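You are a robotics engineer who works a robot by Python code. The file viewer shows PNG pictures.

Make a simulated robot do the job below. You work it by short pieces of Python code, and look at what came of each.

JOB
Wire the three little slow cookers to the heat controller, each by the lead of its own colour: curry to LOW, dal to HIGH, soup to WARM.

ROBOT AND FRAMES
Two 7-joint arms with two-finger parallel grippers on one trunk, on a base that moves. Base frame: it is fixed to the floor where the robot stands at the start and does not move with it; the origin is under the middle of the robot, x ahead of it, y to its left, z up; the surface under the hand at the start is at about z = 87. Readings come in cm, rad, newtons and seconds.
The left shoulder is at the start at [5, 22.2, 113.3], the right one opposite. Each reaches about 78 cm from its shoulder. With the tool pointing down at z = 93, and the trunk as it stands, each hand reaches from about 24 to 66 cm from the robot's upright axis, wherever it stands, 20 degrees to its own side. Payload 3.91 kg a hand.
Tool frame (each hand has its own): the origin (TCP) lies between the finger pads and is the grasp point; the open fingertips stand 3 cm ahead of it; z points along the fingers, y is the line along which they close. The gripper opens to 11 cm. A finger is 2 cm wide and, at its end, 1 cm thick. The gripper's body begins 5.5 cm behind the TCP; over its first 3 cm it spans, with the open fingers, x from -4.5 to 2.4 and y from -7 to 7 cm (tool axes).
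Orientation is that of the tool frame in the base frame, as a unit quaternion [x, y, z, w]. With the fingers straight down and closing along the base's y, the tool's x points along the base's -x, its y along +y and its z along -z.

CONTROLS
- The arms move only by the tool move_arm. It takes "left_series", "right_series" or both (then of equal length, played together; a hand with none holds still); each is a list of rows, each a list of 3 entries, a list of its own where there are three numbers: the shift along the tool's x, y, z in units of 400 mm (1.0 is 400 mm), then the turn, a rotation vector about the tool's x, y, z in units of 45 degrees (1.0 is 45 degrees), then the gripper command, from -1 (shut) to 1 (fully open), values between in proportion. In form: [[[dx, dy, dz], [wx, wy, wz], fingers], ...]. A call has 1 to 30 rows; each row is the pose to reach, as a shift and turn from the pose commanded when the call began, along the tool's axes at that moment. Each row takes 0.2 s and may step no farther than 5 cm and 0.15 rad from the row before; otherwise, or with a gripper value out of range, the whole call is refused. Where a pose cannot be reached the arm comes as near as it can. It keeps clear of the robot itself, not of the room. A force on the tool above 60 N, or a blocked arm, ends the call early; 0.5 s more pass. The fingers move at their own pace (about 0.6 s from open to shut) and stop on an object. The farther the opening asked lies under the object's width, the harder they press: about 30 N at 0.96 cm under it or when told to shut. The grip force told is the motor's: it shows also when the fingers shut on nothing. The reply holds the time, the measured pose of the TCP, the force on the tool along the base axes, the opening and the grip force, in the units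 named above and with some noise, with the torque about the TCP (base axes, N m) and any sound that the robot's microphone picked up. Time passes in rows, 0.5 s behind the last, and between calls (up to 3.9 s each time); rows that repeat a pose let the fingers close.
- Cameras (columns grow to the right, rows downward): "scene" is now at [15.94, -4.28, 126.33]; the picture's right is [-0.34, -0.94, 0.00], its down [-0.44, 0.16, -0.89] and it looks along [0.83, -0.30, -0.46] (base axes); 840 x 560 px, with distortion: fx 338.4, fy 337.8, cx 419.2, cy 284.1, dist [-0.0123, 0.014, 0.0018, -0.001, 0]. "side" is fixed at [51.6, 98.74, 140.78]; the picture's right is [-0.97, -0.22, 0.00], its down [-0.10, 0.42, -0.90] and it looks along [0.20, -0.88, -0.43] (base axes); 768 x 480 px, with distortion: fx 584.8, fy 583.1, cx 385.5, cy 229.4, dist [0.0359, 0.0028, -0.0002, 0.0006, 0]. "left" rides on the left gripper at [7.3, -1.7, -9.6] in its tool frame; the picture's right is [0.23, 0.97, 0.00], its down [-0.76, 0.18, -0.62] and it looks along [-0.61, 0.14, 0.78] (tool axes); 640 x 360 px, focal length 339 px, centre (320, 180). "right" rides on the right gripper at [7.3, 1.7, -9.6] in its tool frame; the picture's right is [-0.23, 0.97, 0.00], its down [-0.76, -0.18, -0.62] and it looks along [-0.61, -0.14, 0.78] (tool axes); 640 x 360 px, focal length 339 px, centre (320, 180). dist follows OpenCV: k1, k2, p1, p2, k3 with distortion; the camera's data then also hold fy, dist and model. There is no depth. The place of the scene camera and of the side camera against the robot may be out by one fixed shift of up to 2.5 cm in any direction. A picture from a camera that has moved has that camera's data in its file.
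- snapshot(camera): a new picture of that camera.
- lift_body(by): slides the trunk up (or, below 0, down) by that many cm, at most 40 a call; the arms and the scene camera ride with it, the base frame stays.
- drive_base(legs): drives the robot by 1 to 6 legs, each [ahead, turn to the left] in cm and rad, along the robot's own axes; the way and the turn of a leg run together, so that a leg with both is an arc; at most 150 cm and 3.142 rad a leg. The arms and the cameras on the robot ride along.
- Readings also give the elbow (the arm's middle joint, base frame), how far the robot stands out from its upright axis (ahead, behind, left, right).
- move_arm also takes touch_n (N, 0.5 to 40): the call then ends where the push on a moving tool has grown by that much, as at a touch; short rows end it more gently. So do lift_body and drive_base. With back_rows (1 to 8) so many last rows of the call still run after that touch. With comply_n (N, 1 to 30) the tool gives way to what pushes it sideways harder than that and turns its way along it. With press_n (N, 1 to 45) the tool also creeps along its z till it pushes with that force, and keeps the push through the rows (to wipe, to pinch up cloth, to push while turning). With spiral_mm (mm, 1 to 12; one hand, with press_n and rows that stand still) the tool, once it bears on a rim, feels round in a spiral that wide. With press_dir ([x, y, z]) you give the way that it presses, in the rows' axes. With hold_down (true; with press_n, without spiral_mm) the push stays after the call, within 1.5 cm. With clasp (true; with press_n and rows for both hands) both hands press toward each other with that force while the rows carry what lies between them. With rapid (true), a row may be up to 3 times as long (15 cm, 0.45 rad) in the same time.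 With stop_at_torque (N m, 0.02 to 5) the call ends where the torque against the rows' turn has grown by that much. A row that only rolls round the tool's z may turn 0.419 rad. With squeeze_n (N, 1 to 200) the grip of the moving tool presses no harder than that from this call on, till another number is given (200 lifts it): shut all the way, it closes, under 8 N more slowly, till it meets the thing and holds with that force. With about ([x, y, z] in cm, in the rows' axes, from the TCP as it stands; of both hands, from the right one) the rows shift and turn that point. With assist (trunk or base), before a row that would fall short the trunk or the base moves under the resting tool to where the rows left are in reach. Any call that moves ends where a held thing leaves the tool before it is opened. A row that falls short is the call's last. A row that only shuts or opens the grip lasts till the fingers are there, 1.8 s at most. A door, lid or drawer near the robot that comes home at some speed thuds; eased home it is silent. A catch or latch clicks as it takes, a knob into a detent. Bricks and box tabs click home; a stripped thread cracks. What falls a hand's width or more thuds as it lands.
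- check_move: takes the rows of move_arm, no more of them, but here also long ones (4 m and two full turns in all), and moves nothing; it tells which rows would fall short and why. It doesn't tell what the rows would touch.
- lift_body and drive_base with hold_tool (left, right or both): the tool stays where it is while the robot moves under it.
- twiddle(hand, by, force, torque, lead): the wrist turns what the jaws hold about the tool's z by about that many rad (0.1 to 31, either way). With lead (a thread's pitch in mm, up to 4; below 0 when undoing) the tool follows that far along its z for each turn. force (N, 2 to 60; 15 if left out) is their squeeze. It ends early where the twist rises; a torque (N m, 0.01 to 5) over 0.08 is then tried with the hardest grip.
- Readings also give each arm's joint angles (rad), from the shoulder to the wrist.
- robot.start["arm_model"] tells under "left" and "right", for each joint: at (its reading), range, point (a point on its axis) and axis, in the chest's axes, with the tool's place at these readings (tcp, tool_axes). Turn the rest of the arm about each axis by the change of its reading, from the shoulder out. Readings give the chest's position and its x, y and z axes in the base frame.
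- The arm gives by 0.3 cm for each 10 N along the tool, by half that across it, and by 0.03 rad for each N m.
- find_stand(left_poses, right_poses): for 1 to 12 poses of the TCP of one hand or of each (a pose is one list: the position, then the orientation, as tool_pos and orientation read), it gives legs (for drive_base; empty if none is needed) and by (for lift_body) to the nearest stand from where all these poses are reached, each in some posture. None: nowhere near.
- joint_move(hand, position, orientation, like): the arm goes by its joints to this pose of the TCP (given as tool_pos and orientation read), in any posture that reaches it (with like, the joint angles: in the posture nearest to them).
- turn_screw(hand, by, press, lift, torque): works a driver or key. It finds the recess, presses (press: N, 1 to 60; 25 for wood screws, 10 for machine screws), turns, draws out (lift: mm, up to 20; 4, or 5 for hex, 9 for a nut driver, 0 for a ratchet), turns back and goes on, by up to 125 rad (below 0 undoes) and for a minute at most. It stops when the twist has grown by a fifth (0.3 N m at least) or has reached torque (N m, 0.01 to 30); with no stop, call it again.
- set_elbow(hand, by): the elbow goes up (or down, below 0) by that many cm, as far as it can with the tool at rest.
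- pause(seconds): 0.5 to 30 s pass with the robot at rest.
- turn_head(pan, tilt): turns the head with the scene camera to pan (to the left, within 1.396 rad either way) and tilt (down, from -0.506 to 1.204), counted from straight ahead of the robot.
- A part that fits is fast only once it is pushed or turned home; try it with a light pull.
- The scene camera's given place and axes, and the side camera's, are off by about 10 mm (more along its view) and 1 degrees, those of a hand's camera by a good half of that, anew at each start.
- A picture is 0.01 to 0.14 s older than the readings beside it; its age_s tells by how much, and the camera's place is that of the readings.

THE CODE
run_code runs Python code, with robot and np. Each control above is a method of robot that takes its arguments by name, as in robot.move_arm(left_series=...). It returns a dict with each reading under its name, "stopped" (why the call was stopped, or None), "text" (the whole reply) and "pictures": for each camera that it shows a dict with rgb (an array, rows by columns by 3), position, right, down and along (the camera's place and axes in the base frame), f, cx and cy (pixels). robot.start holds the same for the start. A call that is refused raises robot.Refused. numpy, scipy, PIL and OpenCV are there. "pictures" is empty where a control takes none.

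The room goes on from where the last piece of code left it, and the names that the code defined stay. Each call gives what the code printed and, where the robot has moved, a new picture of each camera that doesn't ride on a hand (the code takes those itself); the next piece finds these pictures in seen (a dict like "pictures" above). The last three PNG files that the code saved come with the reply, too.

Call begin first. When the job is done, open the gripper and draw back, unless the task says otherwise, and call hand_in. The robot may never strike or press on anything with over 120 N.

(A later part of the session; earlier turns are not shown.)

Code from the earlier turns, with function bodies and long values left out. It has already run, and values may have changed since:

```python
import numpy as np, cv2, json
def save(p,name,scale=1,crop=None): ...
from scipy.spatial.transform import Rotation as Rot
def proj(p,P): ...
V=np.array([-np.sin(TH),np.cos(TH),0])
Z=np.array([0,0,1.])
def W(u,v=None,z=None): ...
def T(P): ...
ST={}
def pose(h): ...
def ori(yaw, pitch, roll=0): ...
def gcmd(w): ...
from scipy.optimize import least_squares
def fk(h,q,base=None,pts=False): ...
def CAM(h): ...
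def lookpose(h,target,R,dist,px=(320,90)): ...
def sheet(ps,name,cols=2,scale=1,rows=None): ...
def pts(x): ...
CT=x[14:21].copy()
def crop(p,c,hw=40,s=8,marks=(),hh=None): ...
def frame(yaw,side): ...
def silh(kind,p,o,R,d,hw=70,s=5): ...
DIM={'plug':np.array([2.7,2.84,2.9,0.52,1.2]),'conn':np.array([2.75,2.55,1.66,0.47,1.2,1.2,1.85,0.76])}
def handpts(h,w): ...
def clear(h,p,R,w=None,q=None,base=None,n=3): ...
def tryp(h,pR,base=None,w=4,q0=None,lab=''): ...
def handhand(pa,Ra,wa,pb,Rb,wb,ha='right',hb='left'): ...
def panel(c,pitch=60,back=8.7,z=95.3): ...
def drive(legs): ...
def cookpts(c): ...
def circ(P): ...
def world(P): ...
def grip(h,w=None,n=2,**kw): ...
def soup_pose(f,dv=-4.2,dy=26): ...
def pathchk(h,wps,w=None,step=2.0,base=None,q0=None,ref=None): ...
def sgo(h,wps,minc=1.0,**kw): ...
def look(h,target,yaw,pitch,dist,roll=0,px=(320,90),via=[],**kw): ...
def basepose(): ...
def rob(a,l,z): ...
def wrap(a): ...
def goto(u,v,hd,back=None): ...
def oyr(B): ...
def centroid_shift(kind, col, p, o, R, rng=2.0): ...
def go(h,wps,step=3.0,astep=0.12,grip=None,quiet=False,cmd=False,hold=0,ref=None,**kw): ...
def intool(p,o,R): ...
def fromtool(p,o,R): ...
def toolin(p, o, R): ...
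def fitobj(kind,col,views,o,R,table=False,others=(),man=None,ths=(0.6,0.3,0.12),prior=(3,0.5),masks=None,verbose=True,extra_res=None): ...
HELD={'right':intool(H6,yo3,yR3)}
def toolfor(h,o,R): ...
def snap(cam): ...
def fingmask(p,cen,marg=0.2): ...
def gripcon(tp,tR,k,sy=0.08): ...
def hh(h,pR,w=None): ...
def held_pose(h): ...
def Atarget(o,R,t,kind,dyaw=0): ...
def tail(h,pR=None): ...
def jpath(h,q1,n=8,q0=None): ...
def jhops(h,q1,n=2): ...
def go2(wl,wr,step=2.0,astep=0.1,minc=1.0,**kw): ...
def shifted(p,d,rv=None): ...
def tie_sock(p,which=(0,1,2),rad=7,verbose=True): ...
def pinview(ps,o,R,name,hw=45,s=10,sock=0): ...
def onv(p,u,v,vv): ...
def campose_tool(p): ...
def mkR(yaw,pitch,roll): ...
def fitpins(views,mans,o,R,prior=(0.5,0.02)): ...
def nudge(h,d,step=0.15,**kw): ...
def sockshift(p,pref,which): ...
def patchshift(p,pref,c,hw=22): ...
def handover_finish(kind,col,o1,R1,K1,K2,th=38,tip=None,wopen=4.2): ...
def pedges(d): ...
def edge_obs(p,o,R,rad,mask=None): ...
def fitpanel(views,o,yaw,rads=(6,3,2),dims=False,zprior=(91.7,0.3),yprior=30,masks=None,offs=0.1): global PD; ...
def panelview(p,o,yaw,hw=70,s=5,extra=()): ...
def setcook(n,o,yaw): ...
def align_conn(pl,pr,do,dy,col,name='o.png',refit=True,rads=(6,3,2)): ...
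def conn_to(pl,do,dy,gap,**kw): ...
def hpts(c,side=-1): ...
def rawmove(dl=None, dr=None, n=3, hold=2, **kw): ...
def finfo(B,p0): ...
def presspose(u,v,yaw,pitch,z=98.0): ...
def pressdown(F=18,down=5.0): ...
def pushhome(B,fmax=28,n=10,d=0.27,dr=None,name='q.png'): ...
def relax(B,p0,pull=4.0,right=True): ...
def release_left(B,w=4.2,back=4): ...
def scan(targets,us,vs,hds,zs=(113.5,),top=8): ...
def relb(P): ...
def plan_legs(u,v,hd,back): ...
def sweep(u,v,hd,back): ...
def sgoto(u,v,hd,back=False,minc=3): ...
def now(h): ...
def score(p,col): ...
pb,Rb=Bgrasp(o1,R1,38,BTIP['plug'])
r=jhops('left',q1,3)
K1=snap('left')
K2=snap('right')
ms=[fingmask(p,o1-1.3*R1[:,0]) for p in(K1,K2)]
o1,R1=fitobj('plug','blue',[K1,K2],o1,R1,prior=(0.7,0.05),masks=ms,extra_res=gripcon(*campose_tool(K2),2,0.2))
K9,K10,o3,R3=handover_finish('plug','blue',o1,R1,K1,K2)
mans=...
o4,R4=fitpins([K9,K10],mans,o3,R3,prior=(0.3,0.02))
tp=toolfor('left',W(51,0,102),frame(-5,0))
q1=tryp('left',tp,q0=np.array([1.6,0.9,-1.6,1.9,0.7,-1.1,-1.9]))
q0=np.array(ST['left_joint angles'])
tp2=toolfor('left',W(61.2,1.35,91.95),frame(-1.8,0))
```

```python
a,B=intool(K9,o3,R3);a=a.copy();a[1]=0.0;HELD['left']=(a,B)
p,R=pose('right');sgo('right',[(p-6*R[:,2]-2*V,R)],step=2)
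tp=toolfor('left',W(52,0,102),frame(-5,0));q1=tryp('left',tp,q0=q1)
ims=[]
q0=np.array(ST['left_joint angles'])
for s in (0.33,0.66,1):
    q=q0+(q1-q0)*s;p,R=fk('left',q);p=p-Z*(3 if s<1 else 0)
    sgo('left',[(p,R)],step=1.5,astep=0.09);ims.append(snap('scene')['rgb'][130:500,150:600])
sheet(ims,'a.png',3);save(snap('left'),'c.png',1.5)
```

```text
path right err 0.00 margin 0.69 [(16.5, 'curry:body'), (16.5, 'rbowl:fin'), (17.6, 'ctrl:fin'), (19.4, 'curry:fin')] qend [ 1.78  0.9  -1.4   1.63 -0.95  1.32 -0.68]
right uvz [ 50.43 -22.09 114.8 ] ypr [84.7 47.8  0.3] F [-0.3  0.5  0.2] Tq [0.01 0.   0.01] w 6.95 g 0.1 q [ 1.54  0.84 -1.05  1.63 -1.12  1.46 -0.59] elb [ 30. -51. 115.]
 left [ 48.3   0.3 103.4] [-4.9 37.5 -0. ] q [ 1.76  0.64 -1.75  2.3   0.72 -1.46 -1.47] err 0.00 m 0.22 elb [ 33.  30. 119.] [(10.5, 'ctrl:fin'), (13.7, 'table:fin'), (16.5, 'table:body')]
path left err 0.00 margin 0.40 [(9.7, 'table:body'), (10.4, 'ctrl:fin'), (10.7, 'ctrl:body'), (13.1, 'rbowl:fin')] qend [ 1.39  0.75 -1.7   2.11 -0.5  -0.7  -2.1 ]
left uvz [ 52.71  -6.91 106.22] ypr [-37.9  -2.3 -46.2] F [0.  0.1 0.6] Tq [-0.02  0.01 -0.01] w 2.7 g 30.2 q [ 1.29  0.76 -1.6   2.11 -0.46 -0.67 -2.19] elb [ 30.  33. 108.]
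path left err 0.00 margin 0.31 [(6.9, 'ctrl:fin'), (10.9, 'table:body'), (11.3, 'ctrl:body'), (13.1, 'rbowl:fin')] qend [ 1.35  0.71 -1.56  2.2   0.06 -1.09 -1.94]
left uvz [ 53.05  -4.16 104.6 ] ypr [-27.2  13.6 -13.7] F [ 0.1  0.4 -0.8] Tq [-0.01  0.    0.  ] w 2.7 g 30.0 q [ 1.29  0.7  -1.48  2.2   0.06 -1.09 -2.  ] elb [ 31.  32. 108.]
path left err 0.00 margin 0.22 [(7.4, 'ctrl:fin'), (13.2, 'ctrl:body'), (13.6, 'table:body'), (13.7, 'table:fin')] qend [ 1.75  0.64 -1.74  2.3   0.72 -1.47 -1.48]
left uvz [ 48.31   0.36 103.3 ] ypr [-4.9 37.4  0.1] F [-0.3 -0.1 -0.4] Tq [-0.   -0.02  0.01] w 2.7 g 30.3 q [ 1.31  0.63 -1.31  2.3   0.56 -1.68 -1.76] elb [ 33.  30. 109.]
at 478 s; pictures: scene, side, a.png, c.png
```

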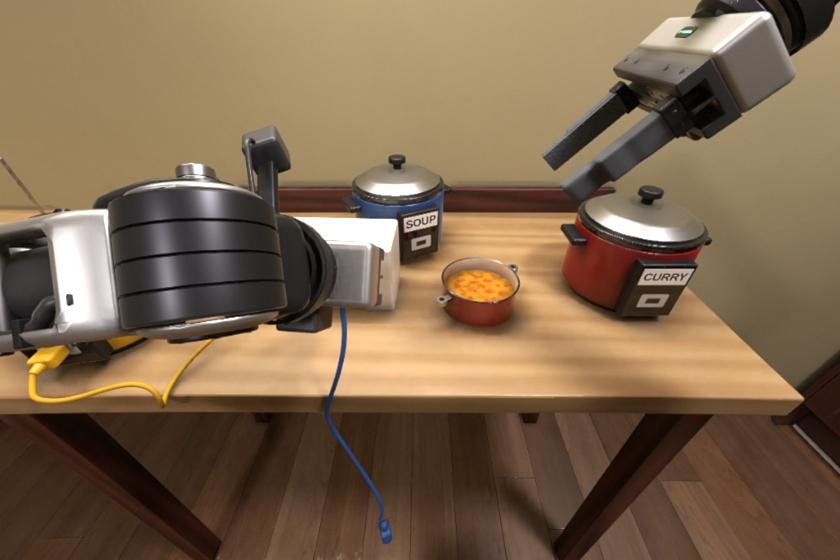

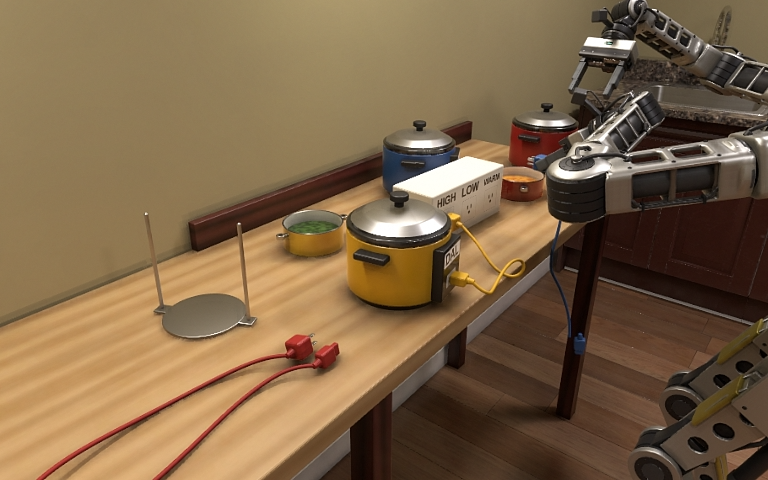

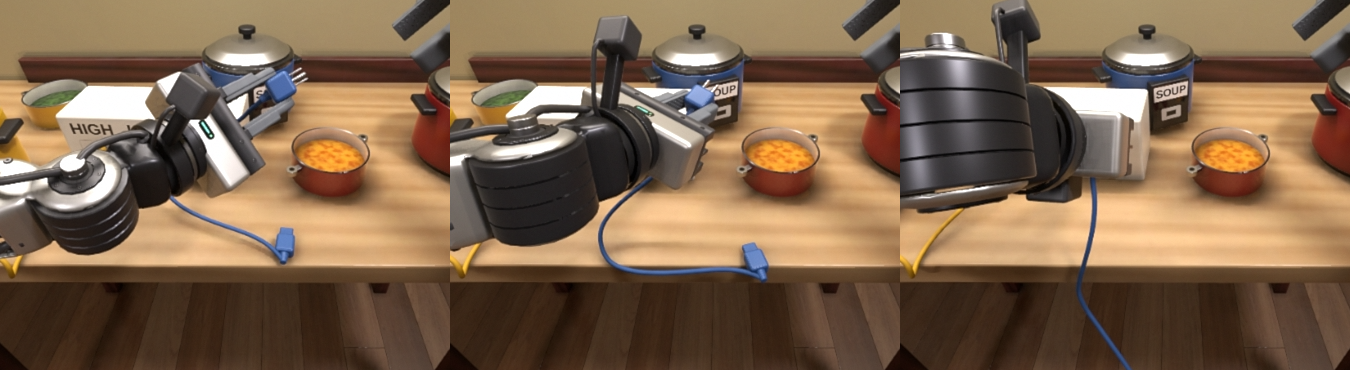

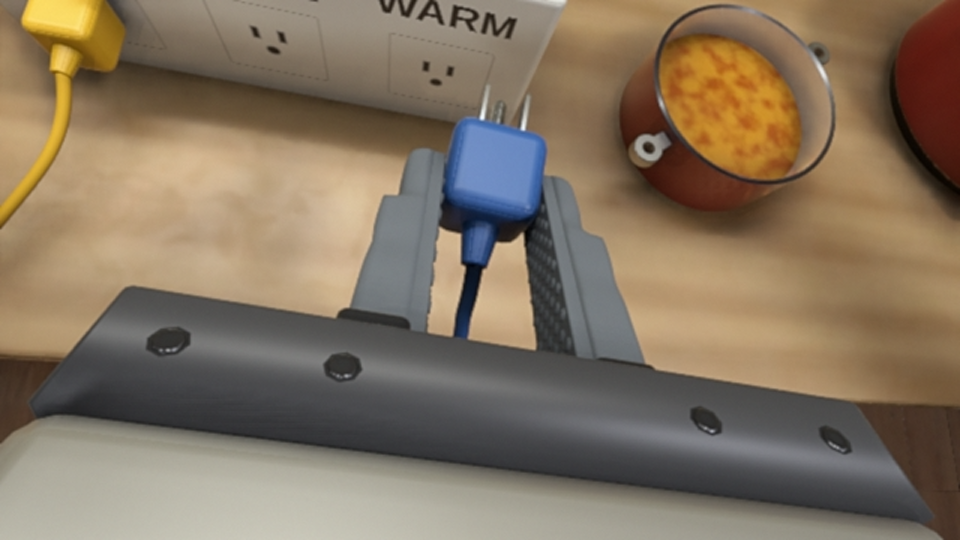

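```python
tg=W(60.2,1.35,91.9)
tp2=toolfor('left',W(58.6,1.35,91.95),frame(-1.8,0))
for yaw,pit,dist,px in [(80,17,27,(380,55)),(72,17,27,(380,55)),(72,12,27,(380,55)),(72,8,27,(380,55)),(65,12,27,(380,55)),(65,15,24,(350,55))]:
    pR=lookpose('right',tg,ori(yaw,pit),dist,px)
    tryp('right',pR,q0=np.array(ST['right_joint angles']),w=7);print('   hh',handhand(*pR,7,*tp2,2.7,'right','left'),'cam',T(pR[0]+pR[1]@CAM('right')[0]).round(1))
pR=presspose(66.5,1.5,80,62);tryp('right',pR,q0=np.array(ST['right_joint angles']),w=0);print(handhand(*pR,0,*toolfor('left',W(61.2,1.35,91.95),frame(-1.8,0)),2.7,'right','left'))
```

```text
right [ 53.6 -12.3  98.3] [80. 17.  0.] q [ 0.92  0.7  -0.99  1.63 -1.08  0.76 -1.03] err 0.00 m 0.88 elb [ 28. -49. 101.] [(3.1, 'rbowl:body'), (5.0, 'rbowl:fin'), (6.7, 'ctrl:fin')]
   hh (np.float64(3.0), np.float64(2.98)) cam [ 54.1 -19.4 108. ]
 right [ 51.8 -11.2  98.3] [72. 17.  0.] q [ 0.92  0.78 -1.09  1.82 -1.31  0.52 -0.73] err 0.00 m 0.69 elb [ 27. -50. 102.] [(3.8, 'rbowl:body'), (5.7, 'rbowl:fin'), (7.2, 'ctrl:fin')]
   hh (np.float64(1.63), np.float64(1.47)) cam [ 51.2 -18.4 108. ]
 right [ 51.6 -11.7  97. ] [72. 12.  0.] q [ 0.78  0.76 -0.99  1.8  -1.18  0.5  -0.95] err 0.00 m 0.72 elb [ 26. -50.  99.] [(2.6, 'rbowl:body'), (4.6, 'rbowl:fin'), (6.6, 'table:body')]
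   hh (np.float64(2.04), np.float64(1.97)) cam [ 50.8 -19.6 106.1]
 right [ 51.5 -12.   95.9] [72.  8.  0.] q [ 0.65  0.72 -0.88  1.76 -1.1   0.53 -1.12] err 0.00 m 0.75 elb [ 24. -49.  97.] [(2.3, 'rbowl:body'), (3.8, 'rbowl:fin'), (5.1, 'table:body')]
   hh (np.float64(2.33), np.float64(2.3)) cam [ 50.6 -20.5 104.5]
 right [ 50.1 -10.5  97. ] [65. 12.  0.] q [ 0.8   0.8  -1.09  1.94 -1.64  0.31 -0.46] err 0.00 m 0.57 elb [ 25. -51. 100.] [(4.9, 'rbowl:body'), (6.0, 'rbowl:fin'), (6.6, 'table:body')]
   hh (np.float64(0.6), np.float64(0.48)) cam [ 48.4 -18.3 106.1]
 right [53.1 -9.3 95.8] [65. 15. -0.] q [ 0.9   0.72 -1.17  1.8  -1.59  0.34 -0.49] err 0.00 m 0.71 elb [ 28. -49. 101.] [(1.7, 'rbowl:body'), (3.8, 'rbowl:fin'), (5.3, 'ctrl:fin')]
   hh (np.float64(0.25), np.float64(0.0)) cam [ 51.6 -16.6 105.3]
 right [ 66.3   0.1 101.1] [80. 62.  0.] q [ 1.61 -0.3  -1.36  0.14 -1.36  1.33 -0.98] err 1.28 m 0.10 elb [ 36. -20. 116.] [(-0.1, 'ctrl:fin'), (4.6, 'soup:body'), (6.1, 'ctrl:body')]
(np.float64(7.57), np.float64(3.16))
at 478 s; pictures: none, as the robot has not moved
```

```python
tpI=toolfor('left',W(61.2,1.35,91.95),frame(-1.8,0));tpB=toolfor('left',W(57,1.35,93),frame(-1.8,0))
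sc=lookpose('right',tg,ori(80,17),27,(380,55));pr=presspose(66.5,1.5,80,62)
qL=np.array(ST['left_joint angles']);qR=np.array(ST['right_joint angles'])
scan([('left',tpI,2.7,qL),('left',tpB,2.7,qL),('right',sc,7,qR),('right',pr,0,qR)],[8,11,14],[-12,-8.5,-4],[0,10],zs=(114,))
print(ST['chest position'],basepose())
```

```text
(np.float64(0.5), 8.2, (8, -4, 10, 114))
(np.float64(0.42), 8.2, (8, -8.5, 10, 114))
(np.float64(0.39), 7.6, (11, -4, 10, 114))
(np.float64(0.37), 8.1, (8, -12, 10, 114))
(np.float64(0.35), 7.0, (8, -4, 0, 114))
(np.float64(0.31), 8.2, (11, -8.5, 10, 114))
(np.float64(0.3), 5.6, (14, -4, 10, 114))
(np.float64(0.26), 8.2, (8, -8.5, 0, 114))
[-0.31, -9.2, 114.65] (np.float64(3.573885039897909), np.float64(-8.53971578693307), np.float64(0.3628148093746018))
at 478 s; pictures: none, as the robot has not moved
```

```python
r=drive([[0,np.radians(10)],[4.5,0]]);print(basepose());assert not r['stopped']
sgo('left',[toolfor('left',W(55,1.35,97),frame(-1.8,0))],step=1.5)
robot.pause(seconds=0.5);P1=snap('left');P1t=tie_sock(P1,(1,2),rad=12)
save(P1,'c.png',1.5)
```

```text
(np.float64(8.133395381480218), np.float64(-7.859006271057191), np.float64(10.504167783190173))
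path left err 0.00 margin 0.23 [(6.8, 'ctrl:fin'), (8.7, 'table:fin'), (11.1, 'table:body'), (13.7, 'ctrl:body')] qend [ 1.58  0.42 -1.76  2.18  0.55 -1.46 -1.46]
left uvz [51.48  1.45 98.39] ypr [-1.7 37.7 -0.2] F [-1.4  0.8 -1.2] Tq [ 0.01 -0.02  0.04] w 2.72 g 30.1 q [ 1.24  0.43 -1.44  2.17  0.41 -1.6  -1.74] elb [ 33.  30. 106.]
tie [3, 4, 5, 6, 7, 8] shift [-0.01 -0.42  0.13] rot [-0.75 -0.05  2.34] px 0.23
at 486 s; pictures: scene, side, c.png
```

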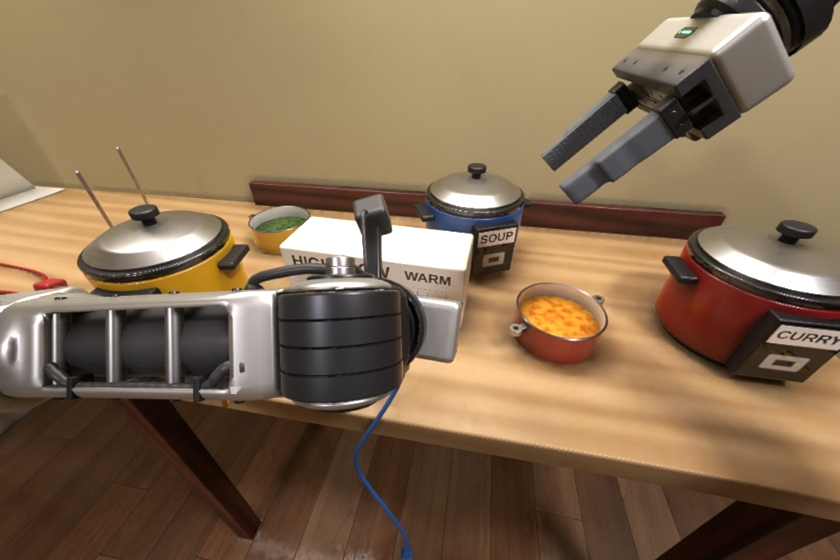

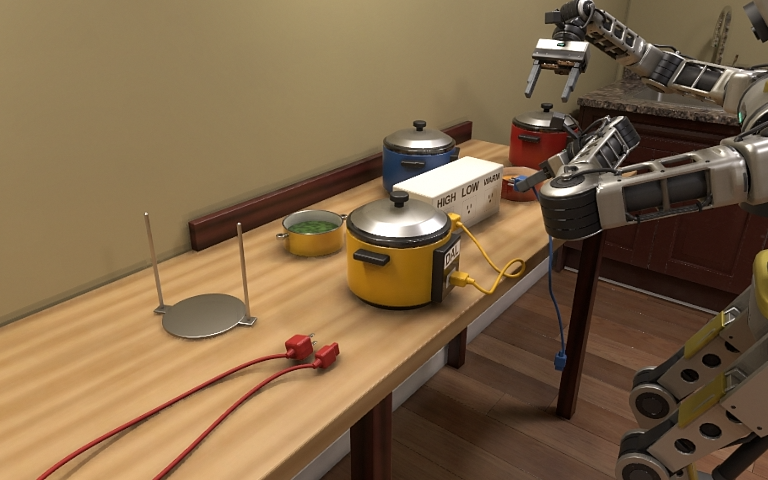

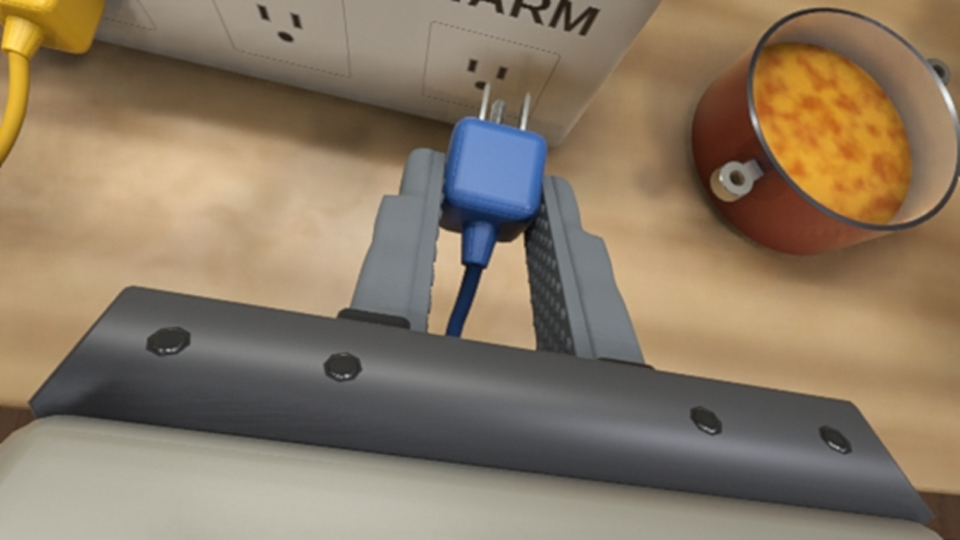

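```python
print(CT,np.degrees(CT[3]))
BC=frame(np.degrees(CT[3]),0)
def sockO(k): return pts(CT)[3*k]+Z*0.745
print(T(sockO(2)))
go('left',[toolfor('left',sockO(2)-3.0*BC[:,0],BC)],ref=campose_tool(P1t),step=0.8,astep=0.02,touch_n=3)
sc=lookpose('right',W(60.2,1.35,91.9),ori(80,17),27,(380,55));print(hh('right',sc))
sgo('right',[(sc[0]+8*Z-2*V,ori(80,25)),sc],step=2)
robot.pause(seconds=0.5);P2=snap('left');P3=snap('right');sheet([P2,P3],'c.png')
o,R=fromtool(P2,*HELD['left']);pinview([P2,P3],o,R,'k.png',sock=2)
```

```text
[61.154  9.752 91.198  0.001  8.394  0.626  1.178] 0.05229750711621228
[61.161  1.358 91.943]
left uvz [54.34  1.74 92.95] ypr [-1.9 37.5 -0.3] F [-0.3 -0.1  0.5] Tq [0.03 0.01 0.01] w 2.72 g 29.7 q [ 1.17  0.43 -1.52  2.02  0.29 -1.44 -1.74] elb [ 32.  30. 104.]
(np.float64(3.31), np.float64(3.23))
path right err 0.00 margin 0.46 [(3.1, 'rbowl:body'), (5.0, 'rbowl:fin'), (6.7, 'ctrl:fin'), (8.2, 'curry:fore')] qend [ 0.64  1.09 -0.84  1.99 -1.03  0.57 -1.  ]
right uvz [ 53.55 -12.4   98.28] ypr [79.8 16.9  0. ] F [0.2 0.3 0.9] Tq [ 0.    0.01 -0.01] w 6.95 g 0.1 q [ 0.73  1.12 -0.95  1.99 -0.96  0.53 -1.05] elb [ 32. -53. 105.]
at 495 s; pictures: scene, side, c.png, k.png
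```

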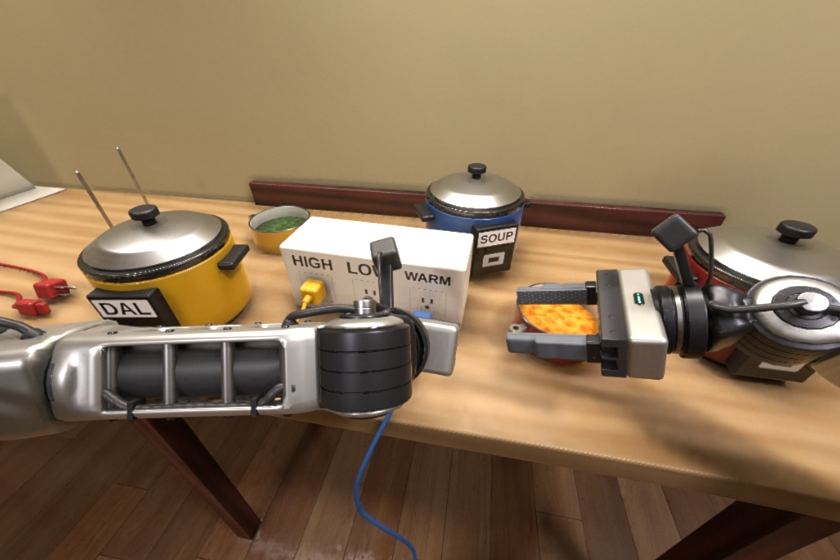

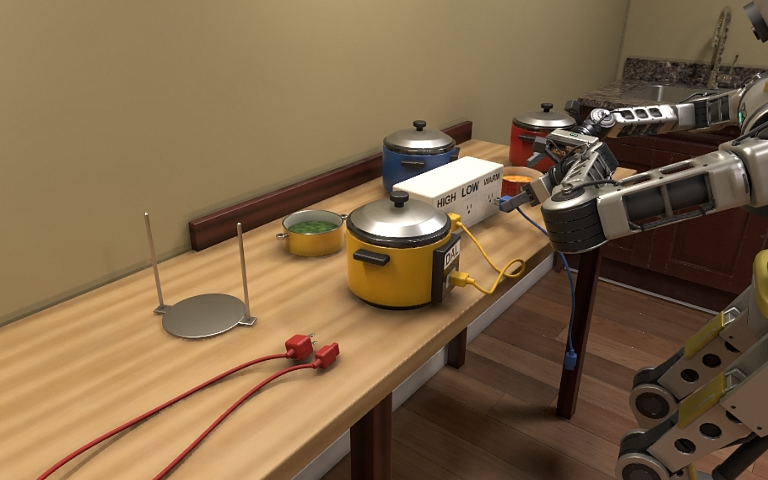

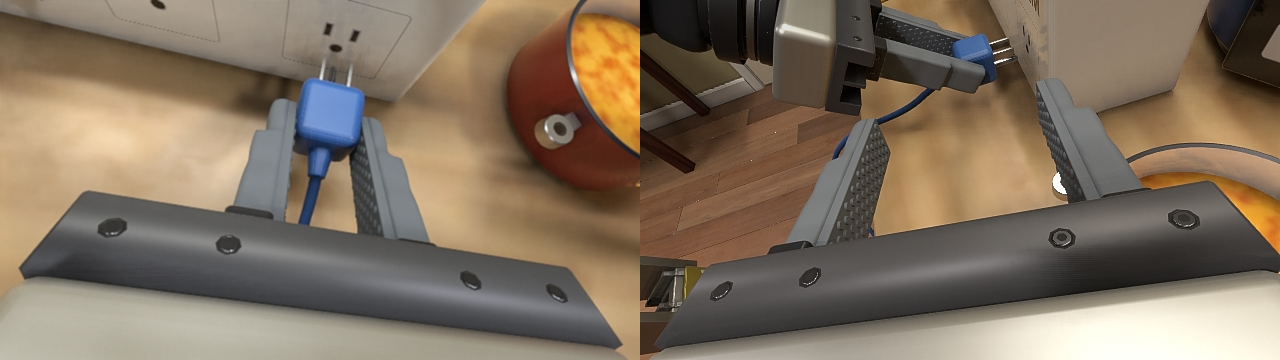

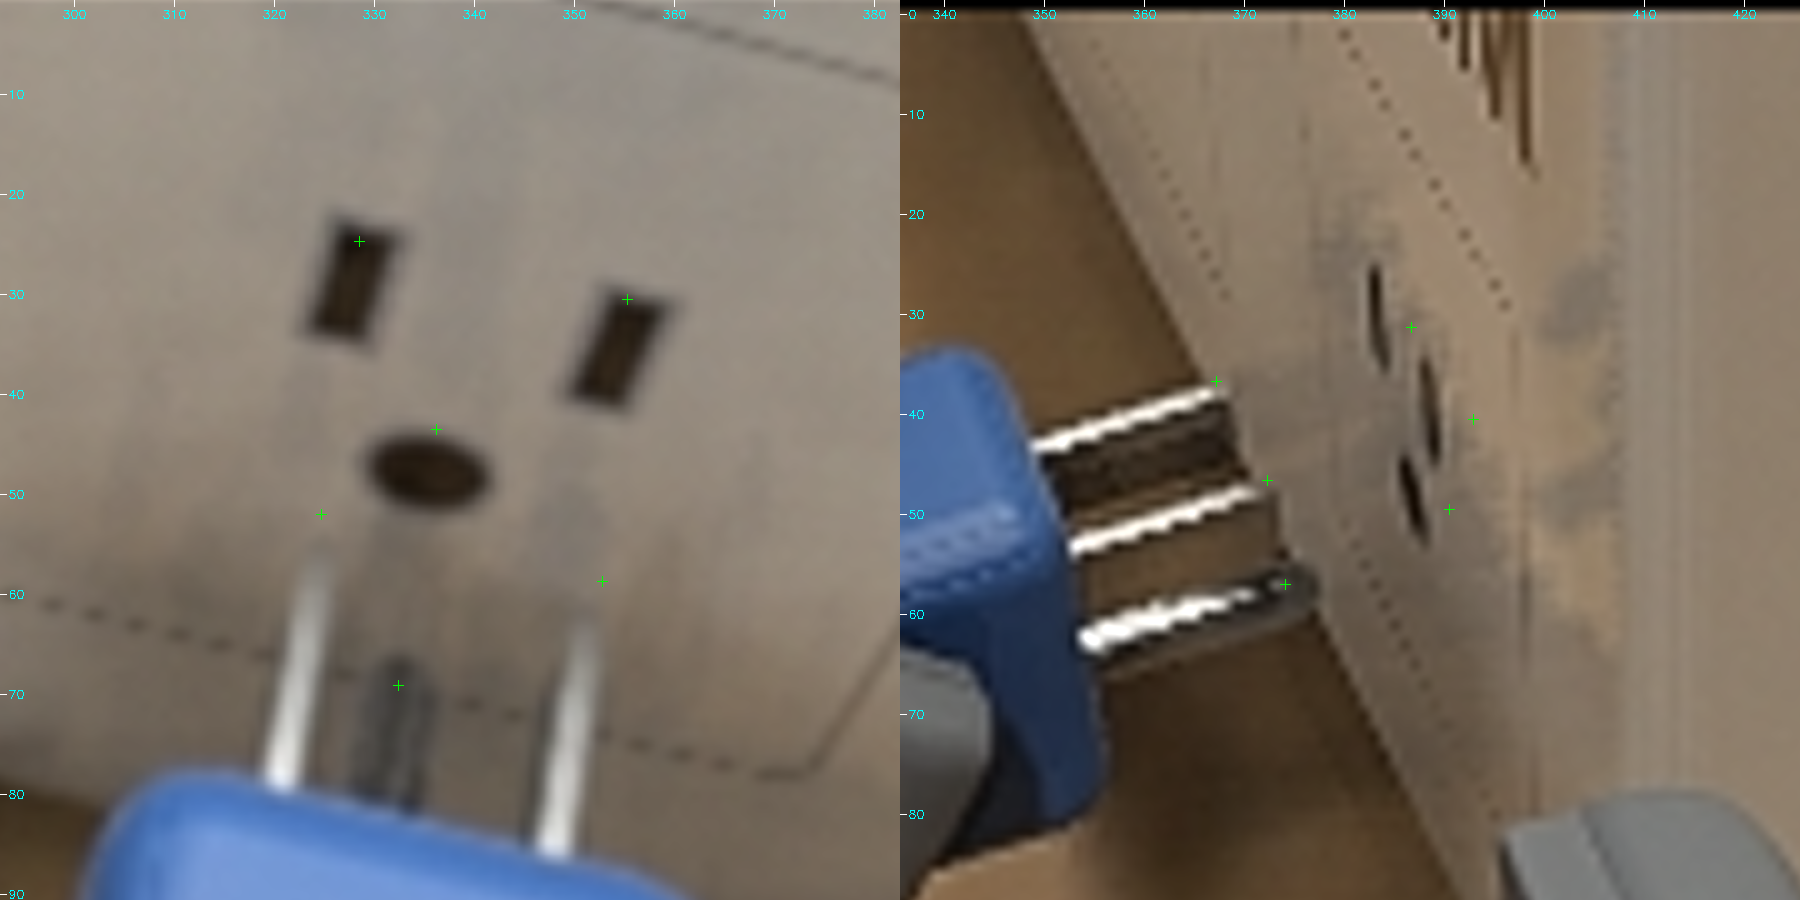

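```python
def tie_man(p,sock,uv,yawc,rotp=0.002,tp=0.4):
    # rotate the camera about the socket by the known controller yaw, then shift to fit the three holes (ground, left, right)
    P=pts(CT)[3*sock:3*sock+3];c=P.mean(0);Rz=Rot.from_euler('z',yawc,degrees=True)
    d0=c+Rz.apply(p['position']-c)-p['position'];r0=Rz.as_rotvec()
    f=lambda x:np.r_[((proj(shifted(p,d0+x[:3],r0+x[3:]),P)-np.array(uv))/0.3).ravel(),x[:3]/tp,x[3:]/rotp]
    s=least_squares(f,np.zeros(6));x=s.x;print('tie shift',T(x[:3]).round(2),'px %.2f'%(0.3*s.fun[:6].std()))
    return shifted(p,d0+x[:3],r0+x[3:])
P2t=tie_man(P2,2,[(335.3,47.8),(328,28.3),(354.3,35.3)],2.2)
P3t=tie_man(P3,2,[(386.7,48.3),(383.3,30.3),(388.5,39.5)],2.2)
o,R=fromtool(P2t,*HELD['left'])
ms=[fingmask(p,o-1.3*R[:,0]) for p in(P2t,P3t)]
oa,Ra=fitobj('plug','blue',[P2t,P3t],o,R,prior=(0.5,0.04),masks=ms,ths=(0.3,0.15),extra_res=gripcon(*campose_tool(P2t),1,0.15))
mans=[{'bl':np.array([324.8,55.5]),'br':np.array([351.8,62.]),'g':np.array([332.7,68.5])},{'bl':np.array([367.5,37.2]),'br':np.array([372.5,46.8]),'g':np.array([375.5,57.])}]
ob,Rb_=fitpins([P2t,P3t],mans,oa,Ra,prior=(0.5,0.01))
print((BC.T@(oa-sockO(2))).round(2),(BC.T@(ob-sockO(2))).round(2))
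pinview([P2t,P3t],ob,Rb_,'k.png',sock=2);sheet([silh('plug',p,oa,Ra,DIM['plug'],64,6) for p in(P2t,P3t)],'c.png')
```

```text
tie shift [0.2  0.   0.04] px 0.20
tie shift [ 0.2  -0.26  0.01] px 0.09
plug at [58.37  1.36 91.69] yaw/pitch/roll [ 0.  -0.   0.2] n 195 rms 0.053 off [0.03 0.01 0.  ]
pins fit [58.34  1.29 91.48] [ 0.  -2.1  0.2] px 0.67
[-2.79  0.01 -0.26] [-2.82 -0.07 -0.46]
at 495 s; pictures: k.png, c.png
```

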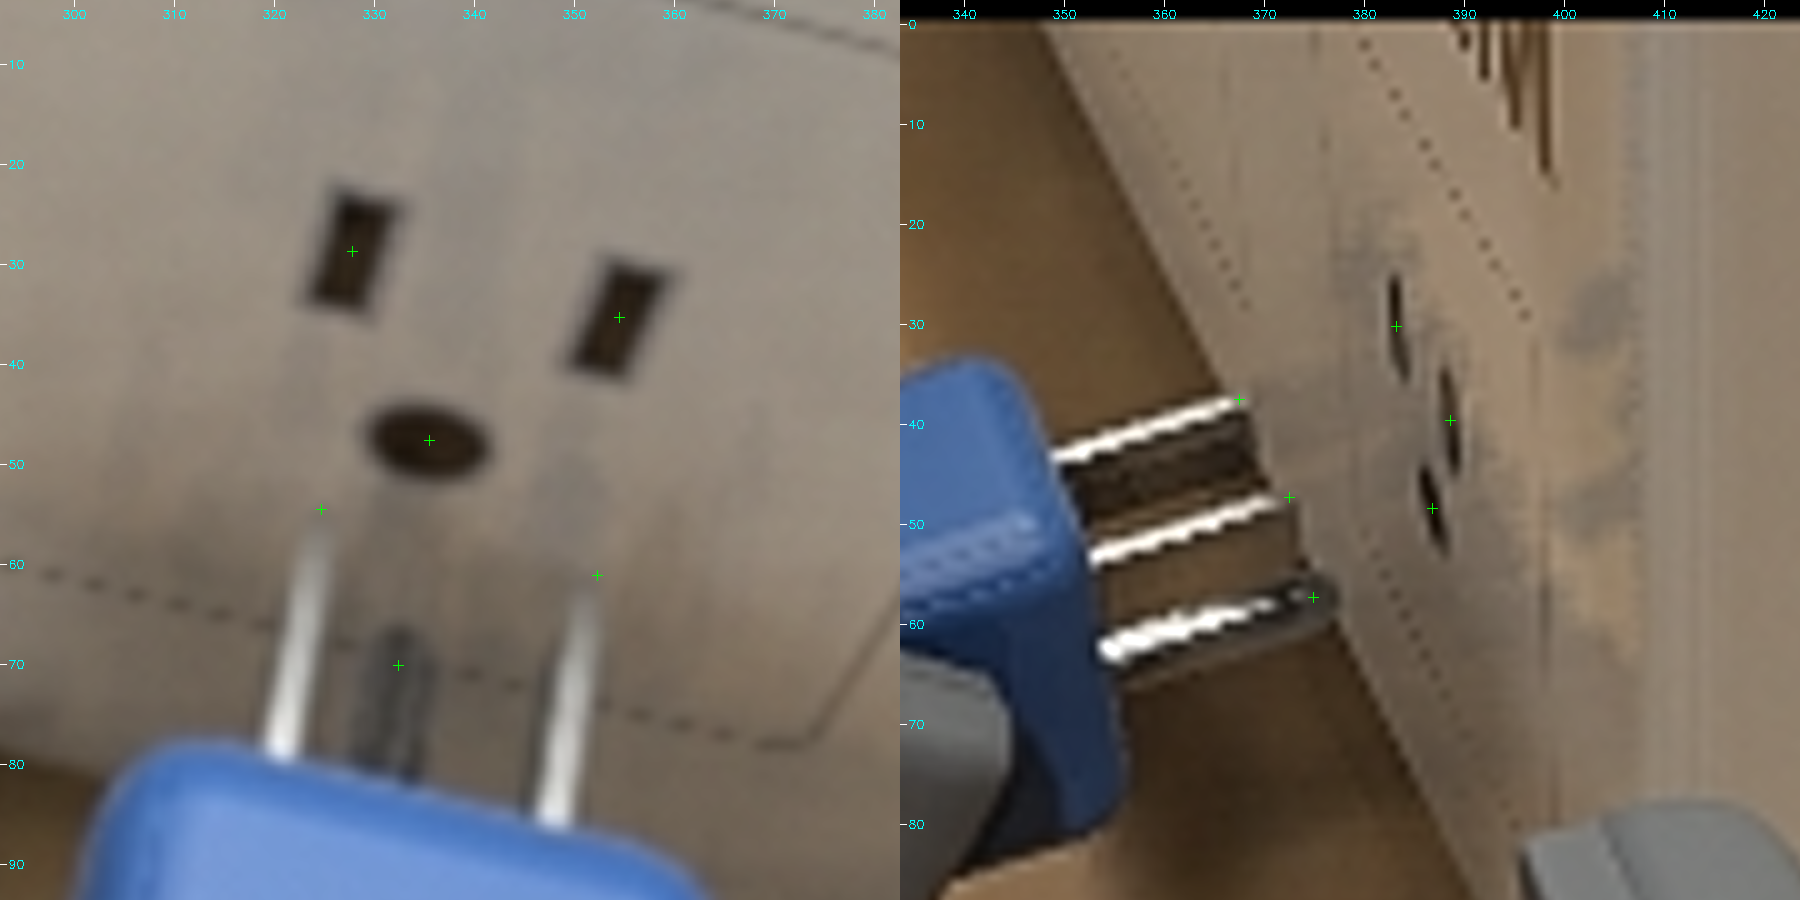

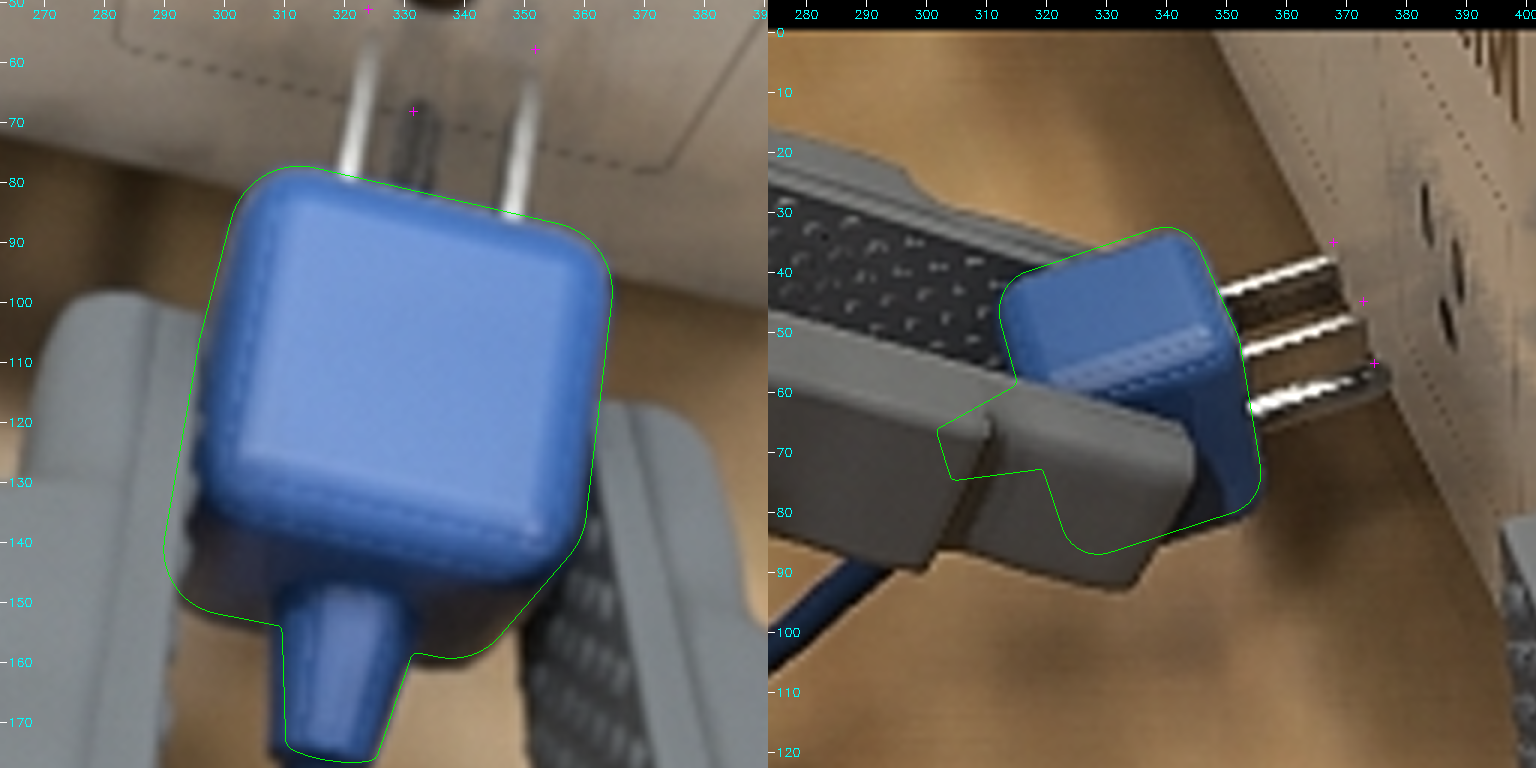

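```python
ob,Rb_=fitpins([P2t,P3t],mans,oa,Ra,prior=(0.5,0.005));HELD['left']=intool(P2t,ob,Rb_)
go('left',[toolfor('left',sockO(2)-2.25*BC[:,0],BC)],ref=campose_tool(P2t),step=0.3,astep=0.02,touch_n=3)
robot.pause(seconds=0.5);P4=snap('left');P5=snap('right')
sheet([crop(P4,(338,58),40,11),crop(P5,(376,45),40,11)],'k.png')
```

```text
pins fit [58.33  1.29 91.52] [ 0.  -0.7  0.2] px 0.85
left uvz [54.79  1.73 93.63] ypr [-2.1 38.1 -0.2] F [-1.2  1.2 -0.4] Tq [0.01 0.02 0.06] w 2.72 g 29.6 q [ 1.18  0.42 -1.51  2.    0.33 -1.43 -1.76] elb [ 32.  30. 105.]
at 496 s; pictures: scene, side, k.png
```

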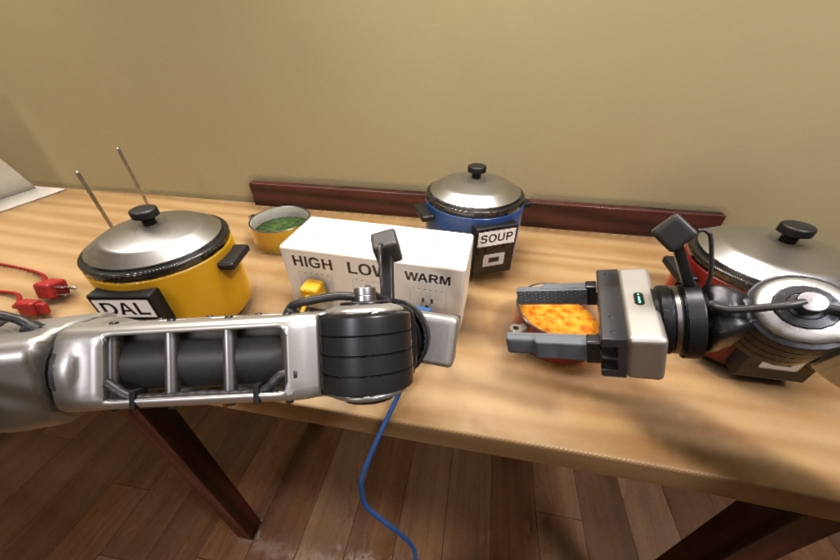

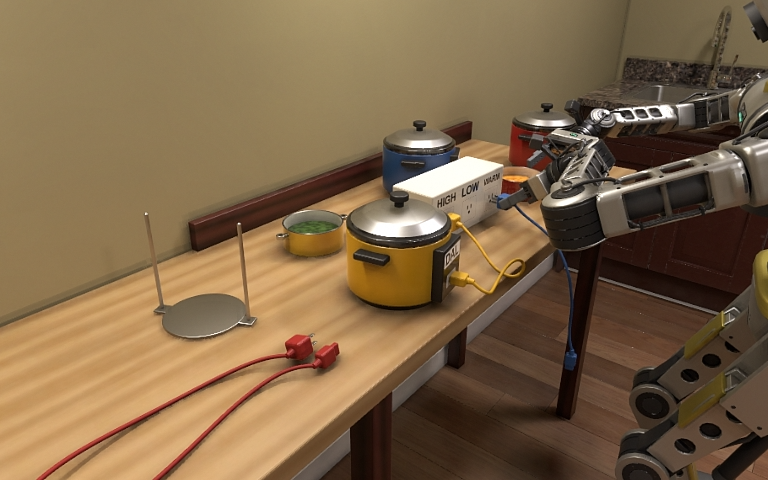

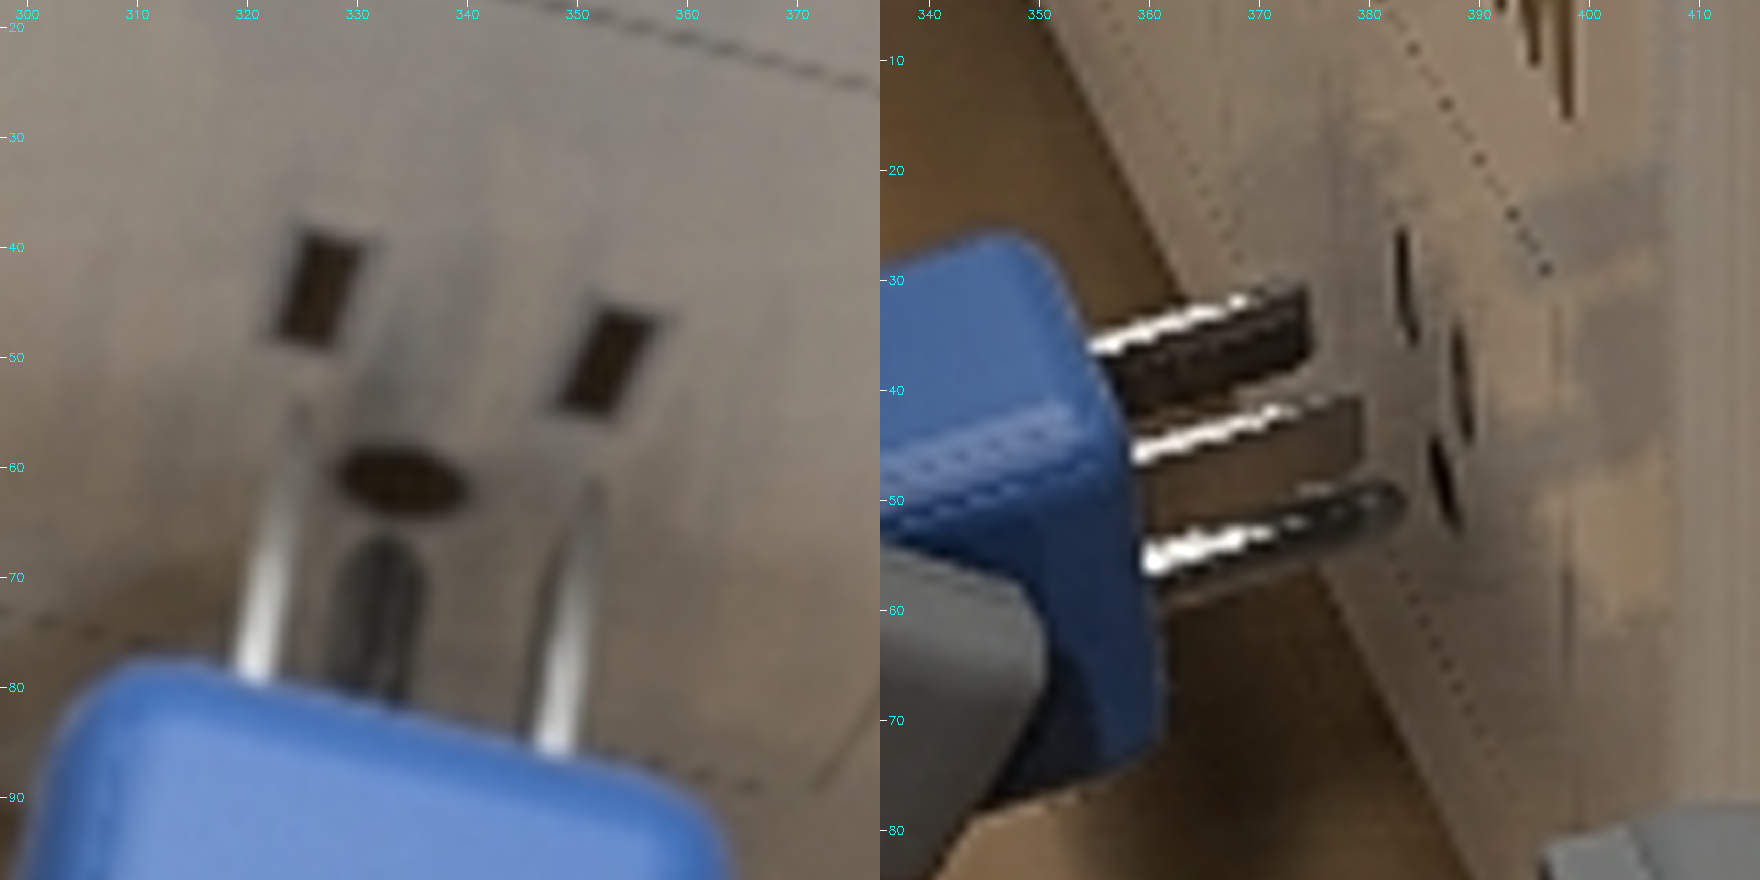

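```python
BW=frame(-2.15,0);p0=pose('left')[0]
rawmove(0.07*Z,None,n=1,hold=1)
r=rawmove(1.3*BW[:,0],None,n=10,hold=1,touch_n=4);finfo(BW,p0)
P6=snap('left');P7=snap('right');sheet([crop(P6,(338,70),45,9),crop(P7,(372,48),45,9)],'k.png')
```

```text
>> stopped in row 11 (left hand): the force on the tool changed by as much as was asked; the commanded pose now lies on the row's line, as far along as the tool got []
travel 1.19 FL [ 0.2  0.4 -0.3] TL [ 0.04  0.07 -0.04] FR [-0.8  0.   0.5] TR [ 0.   -0.02 -0.03] [-1.9 38.2 -0.1] [80.  17.1  0.1]
at 500 s; pictures: scene, side, k.png
```

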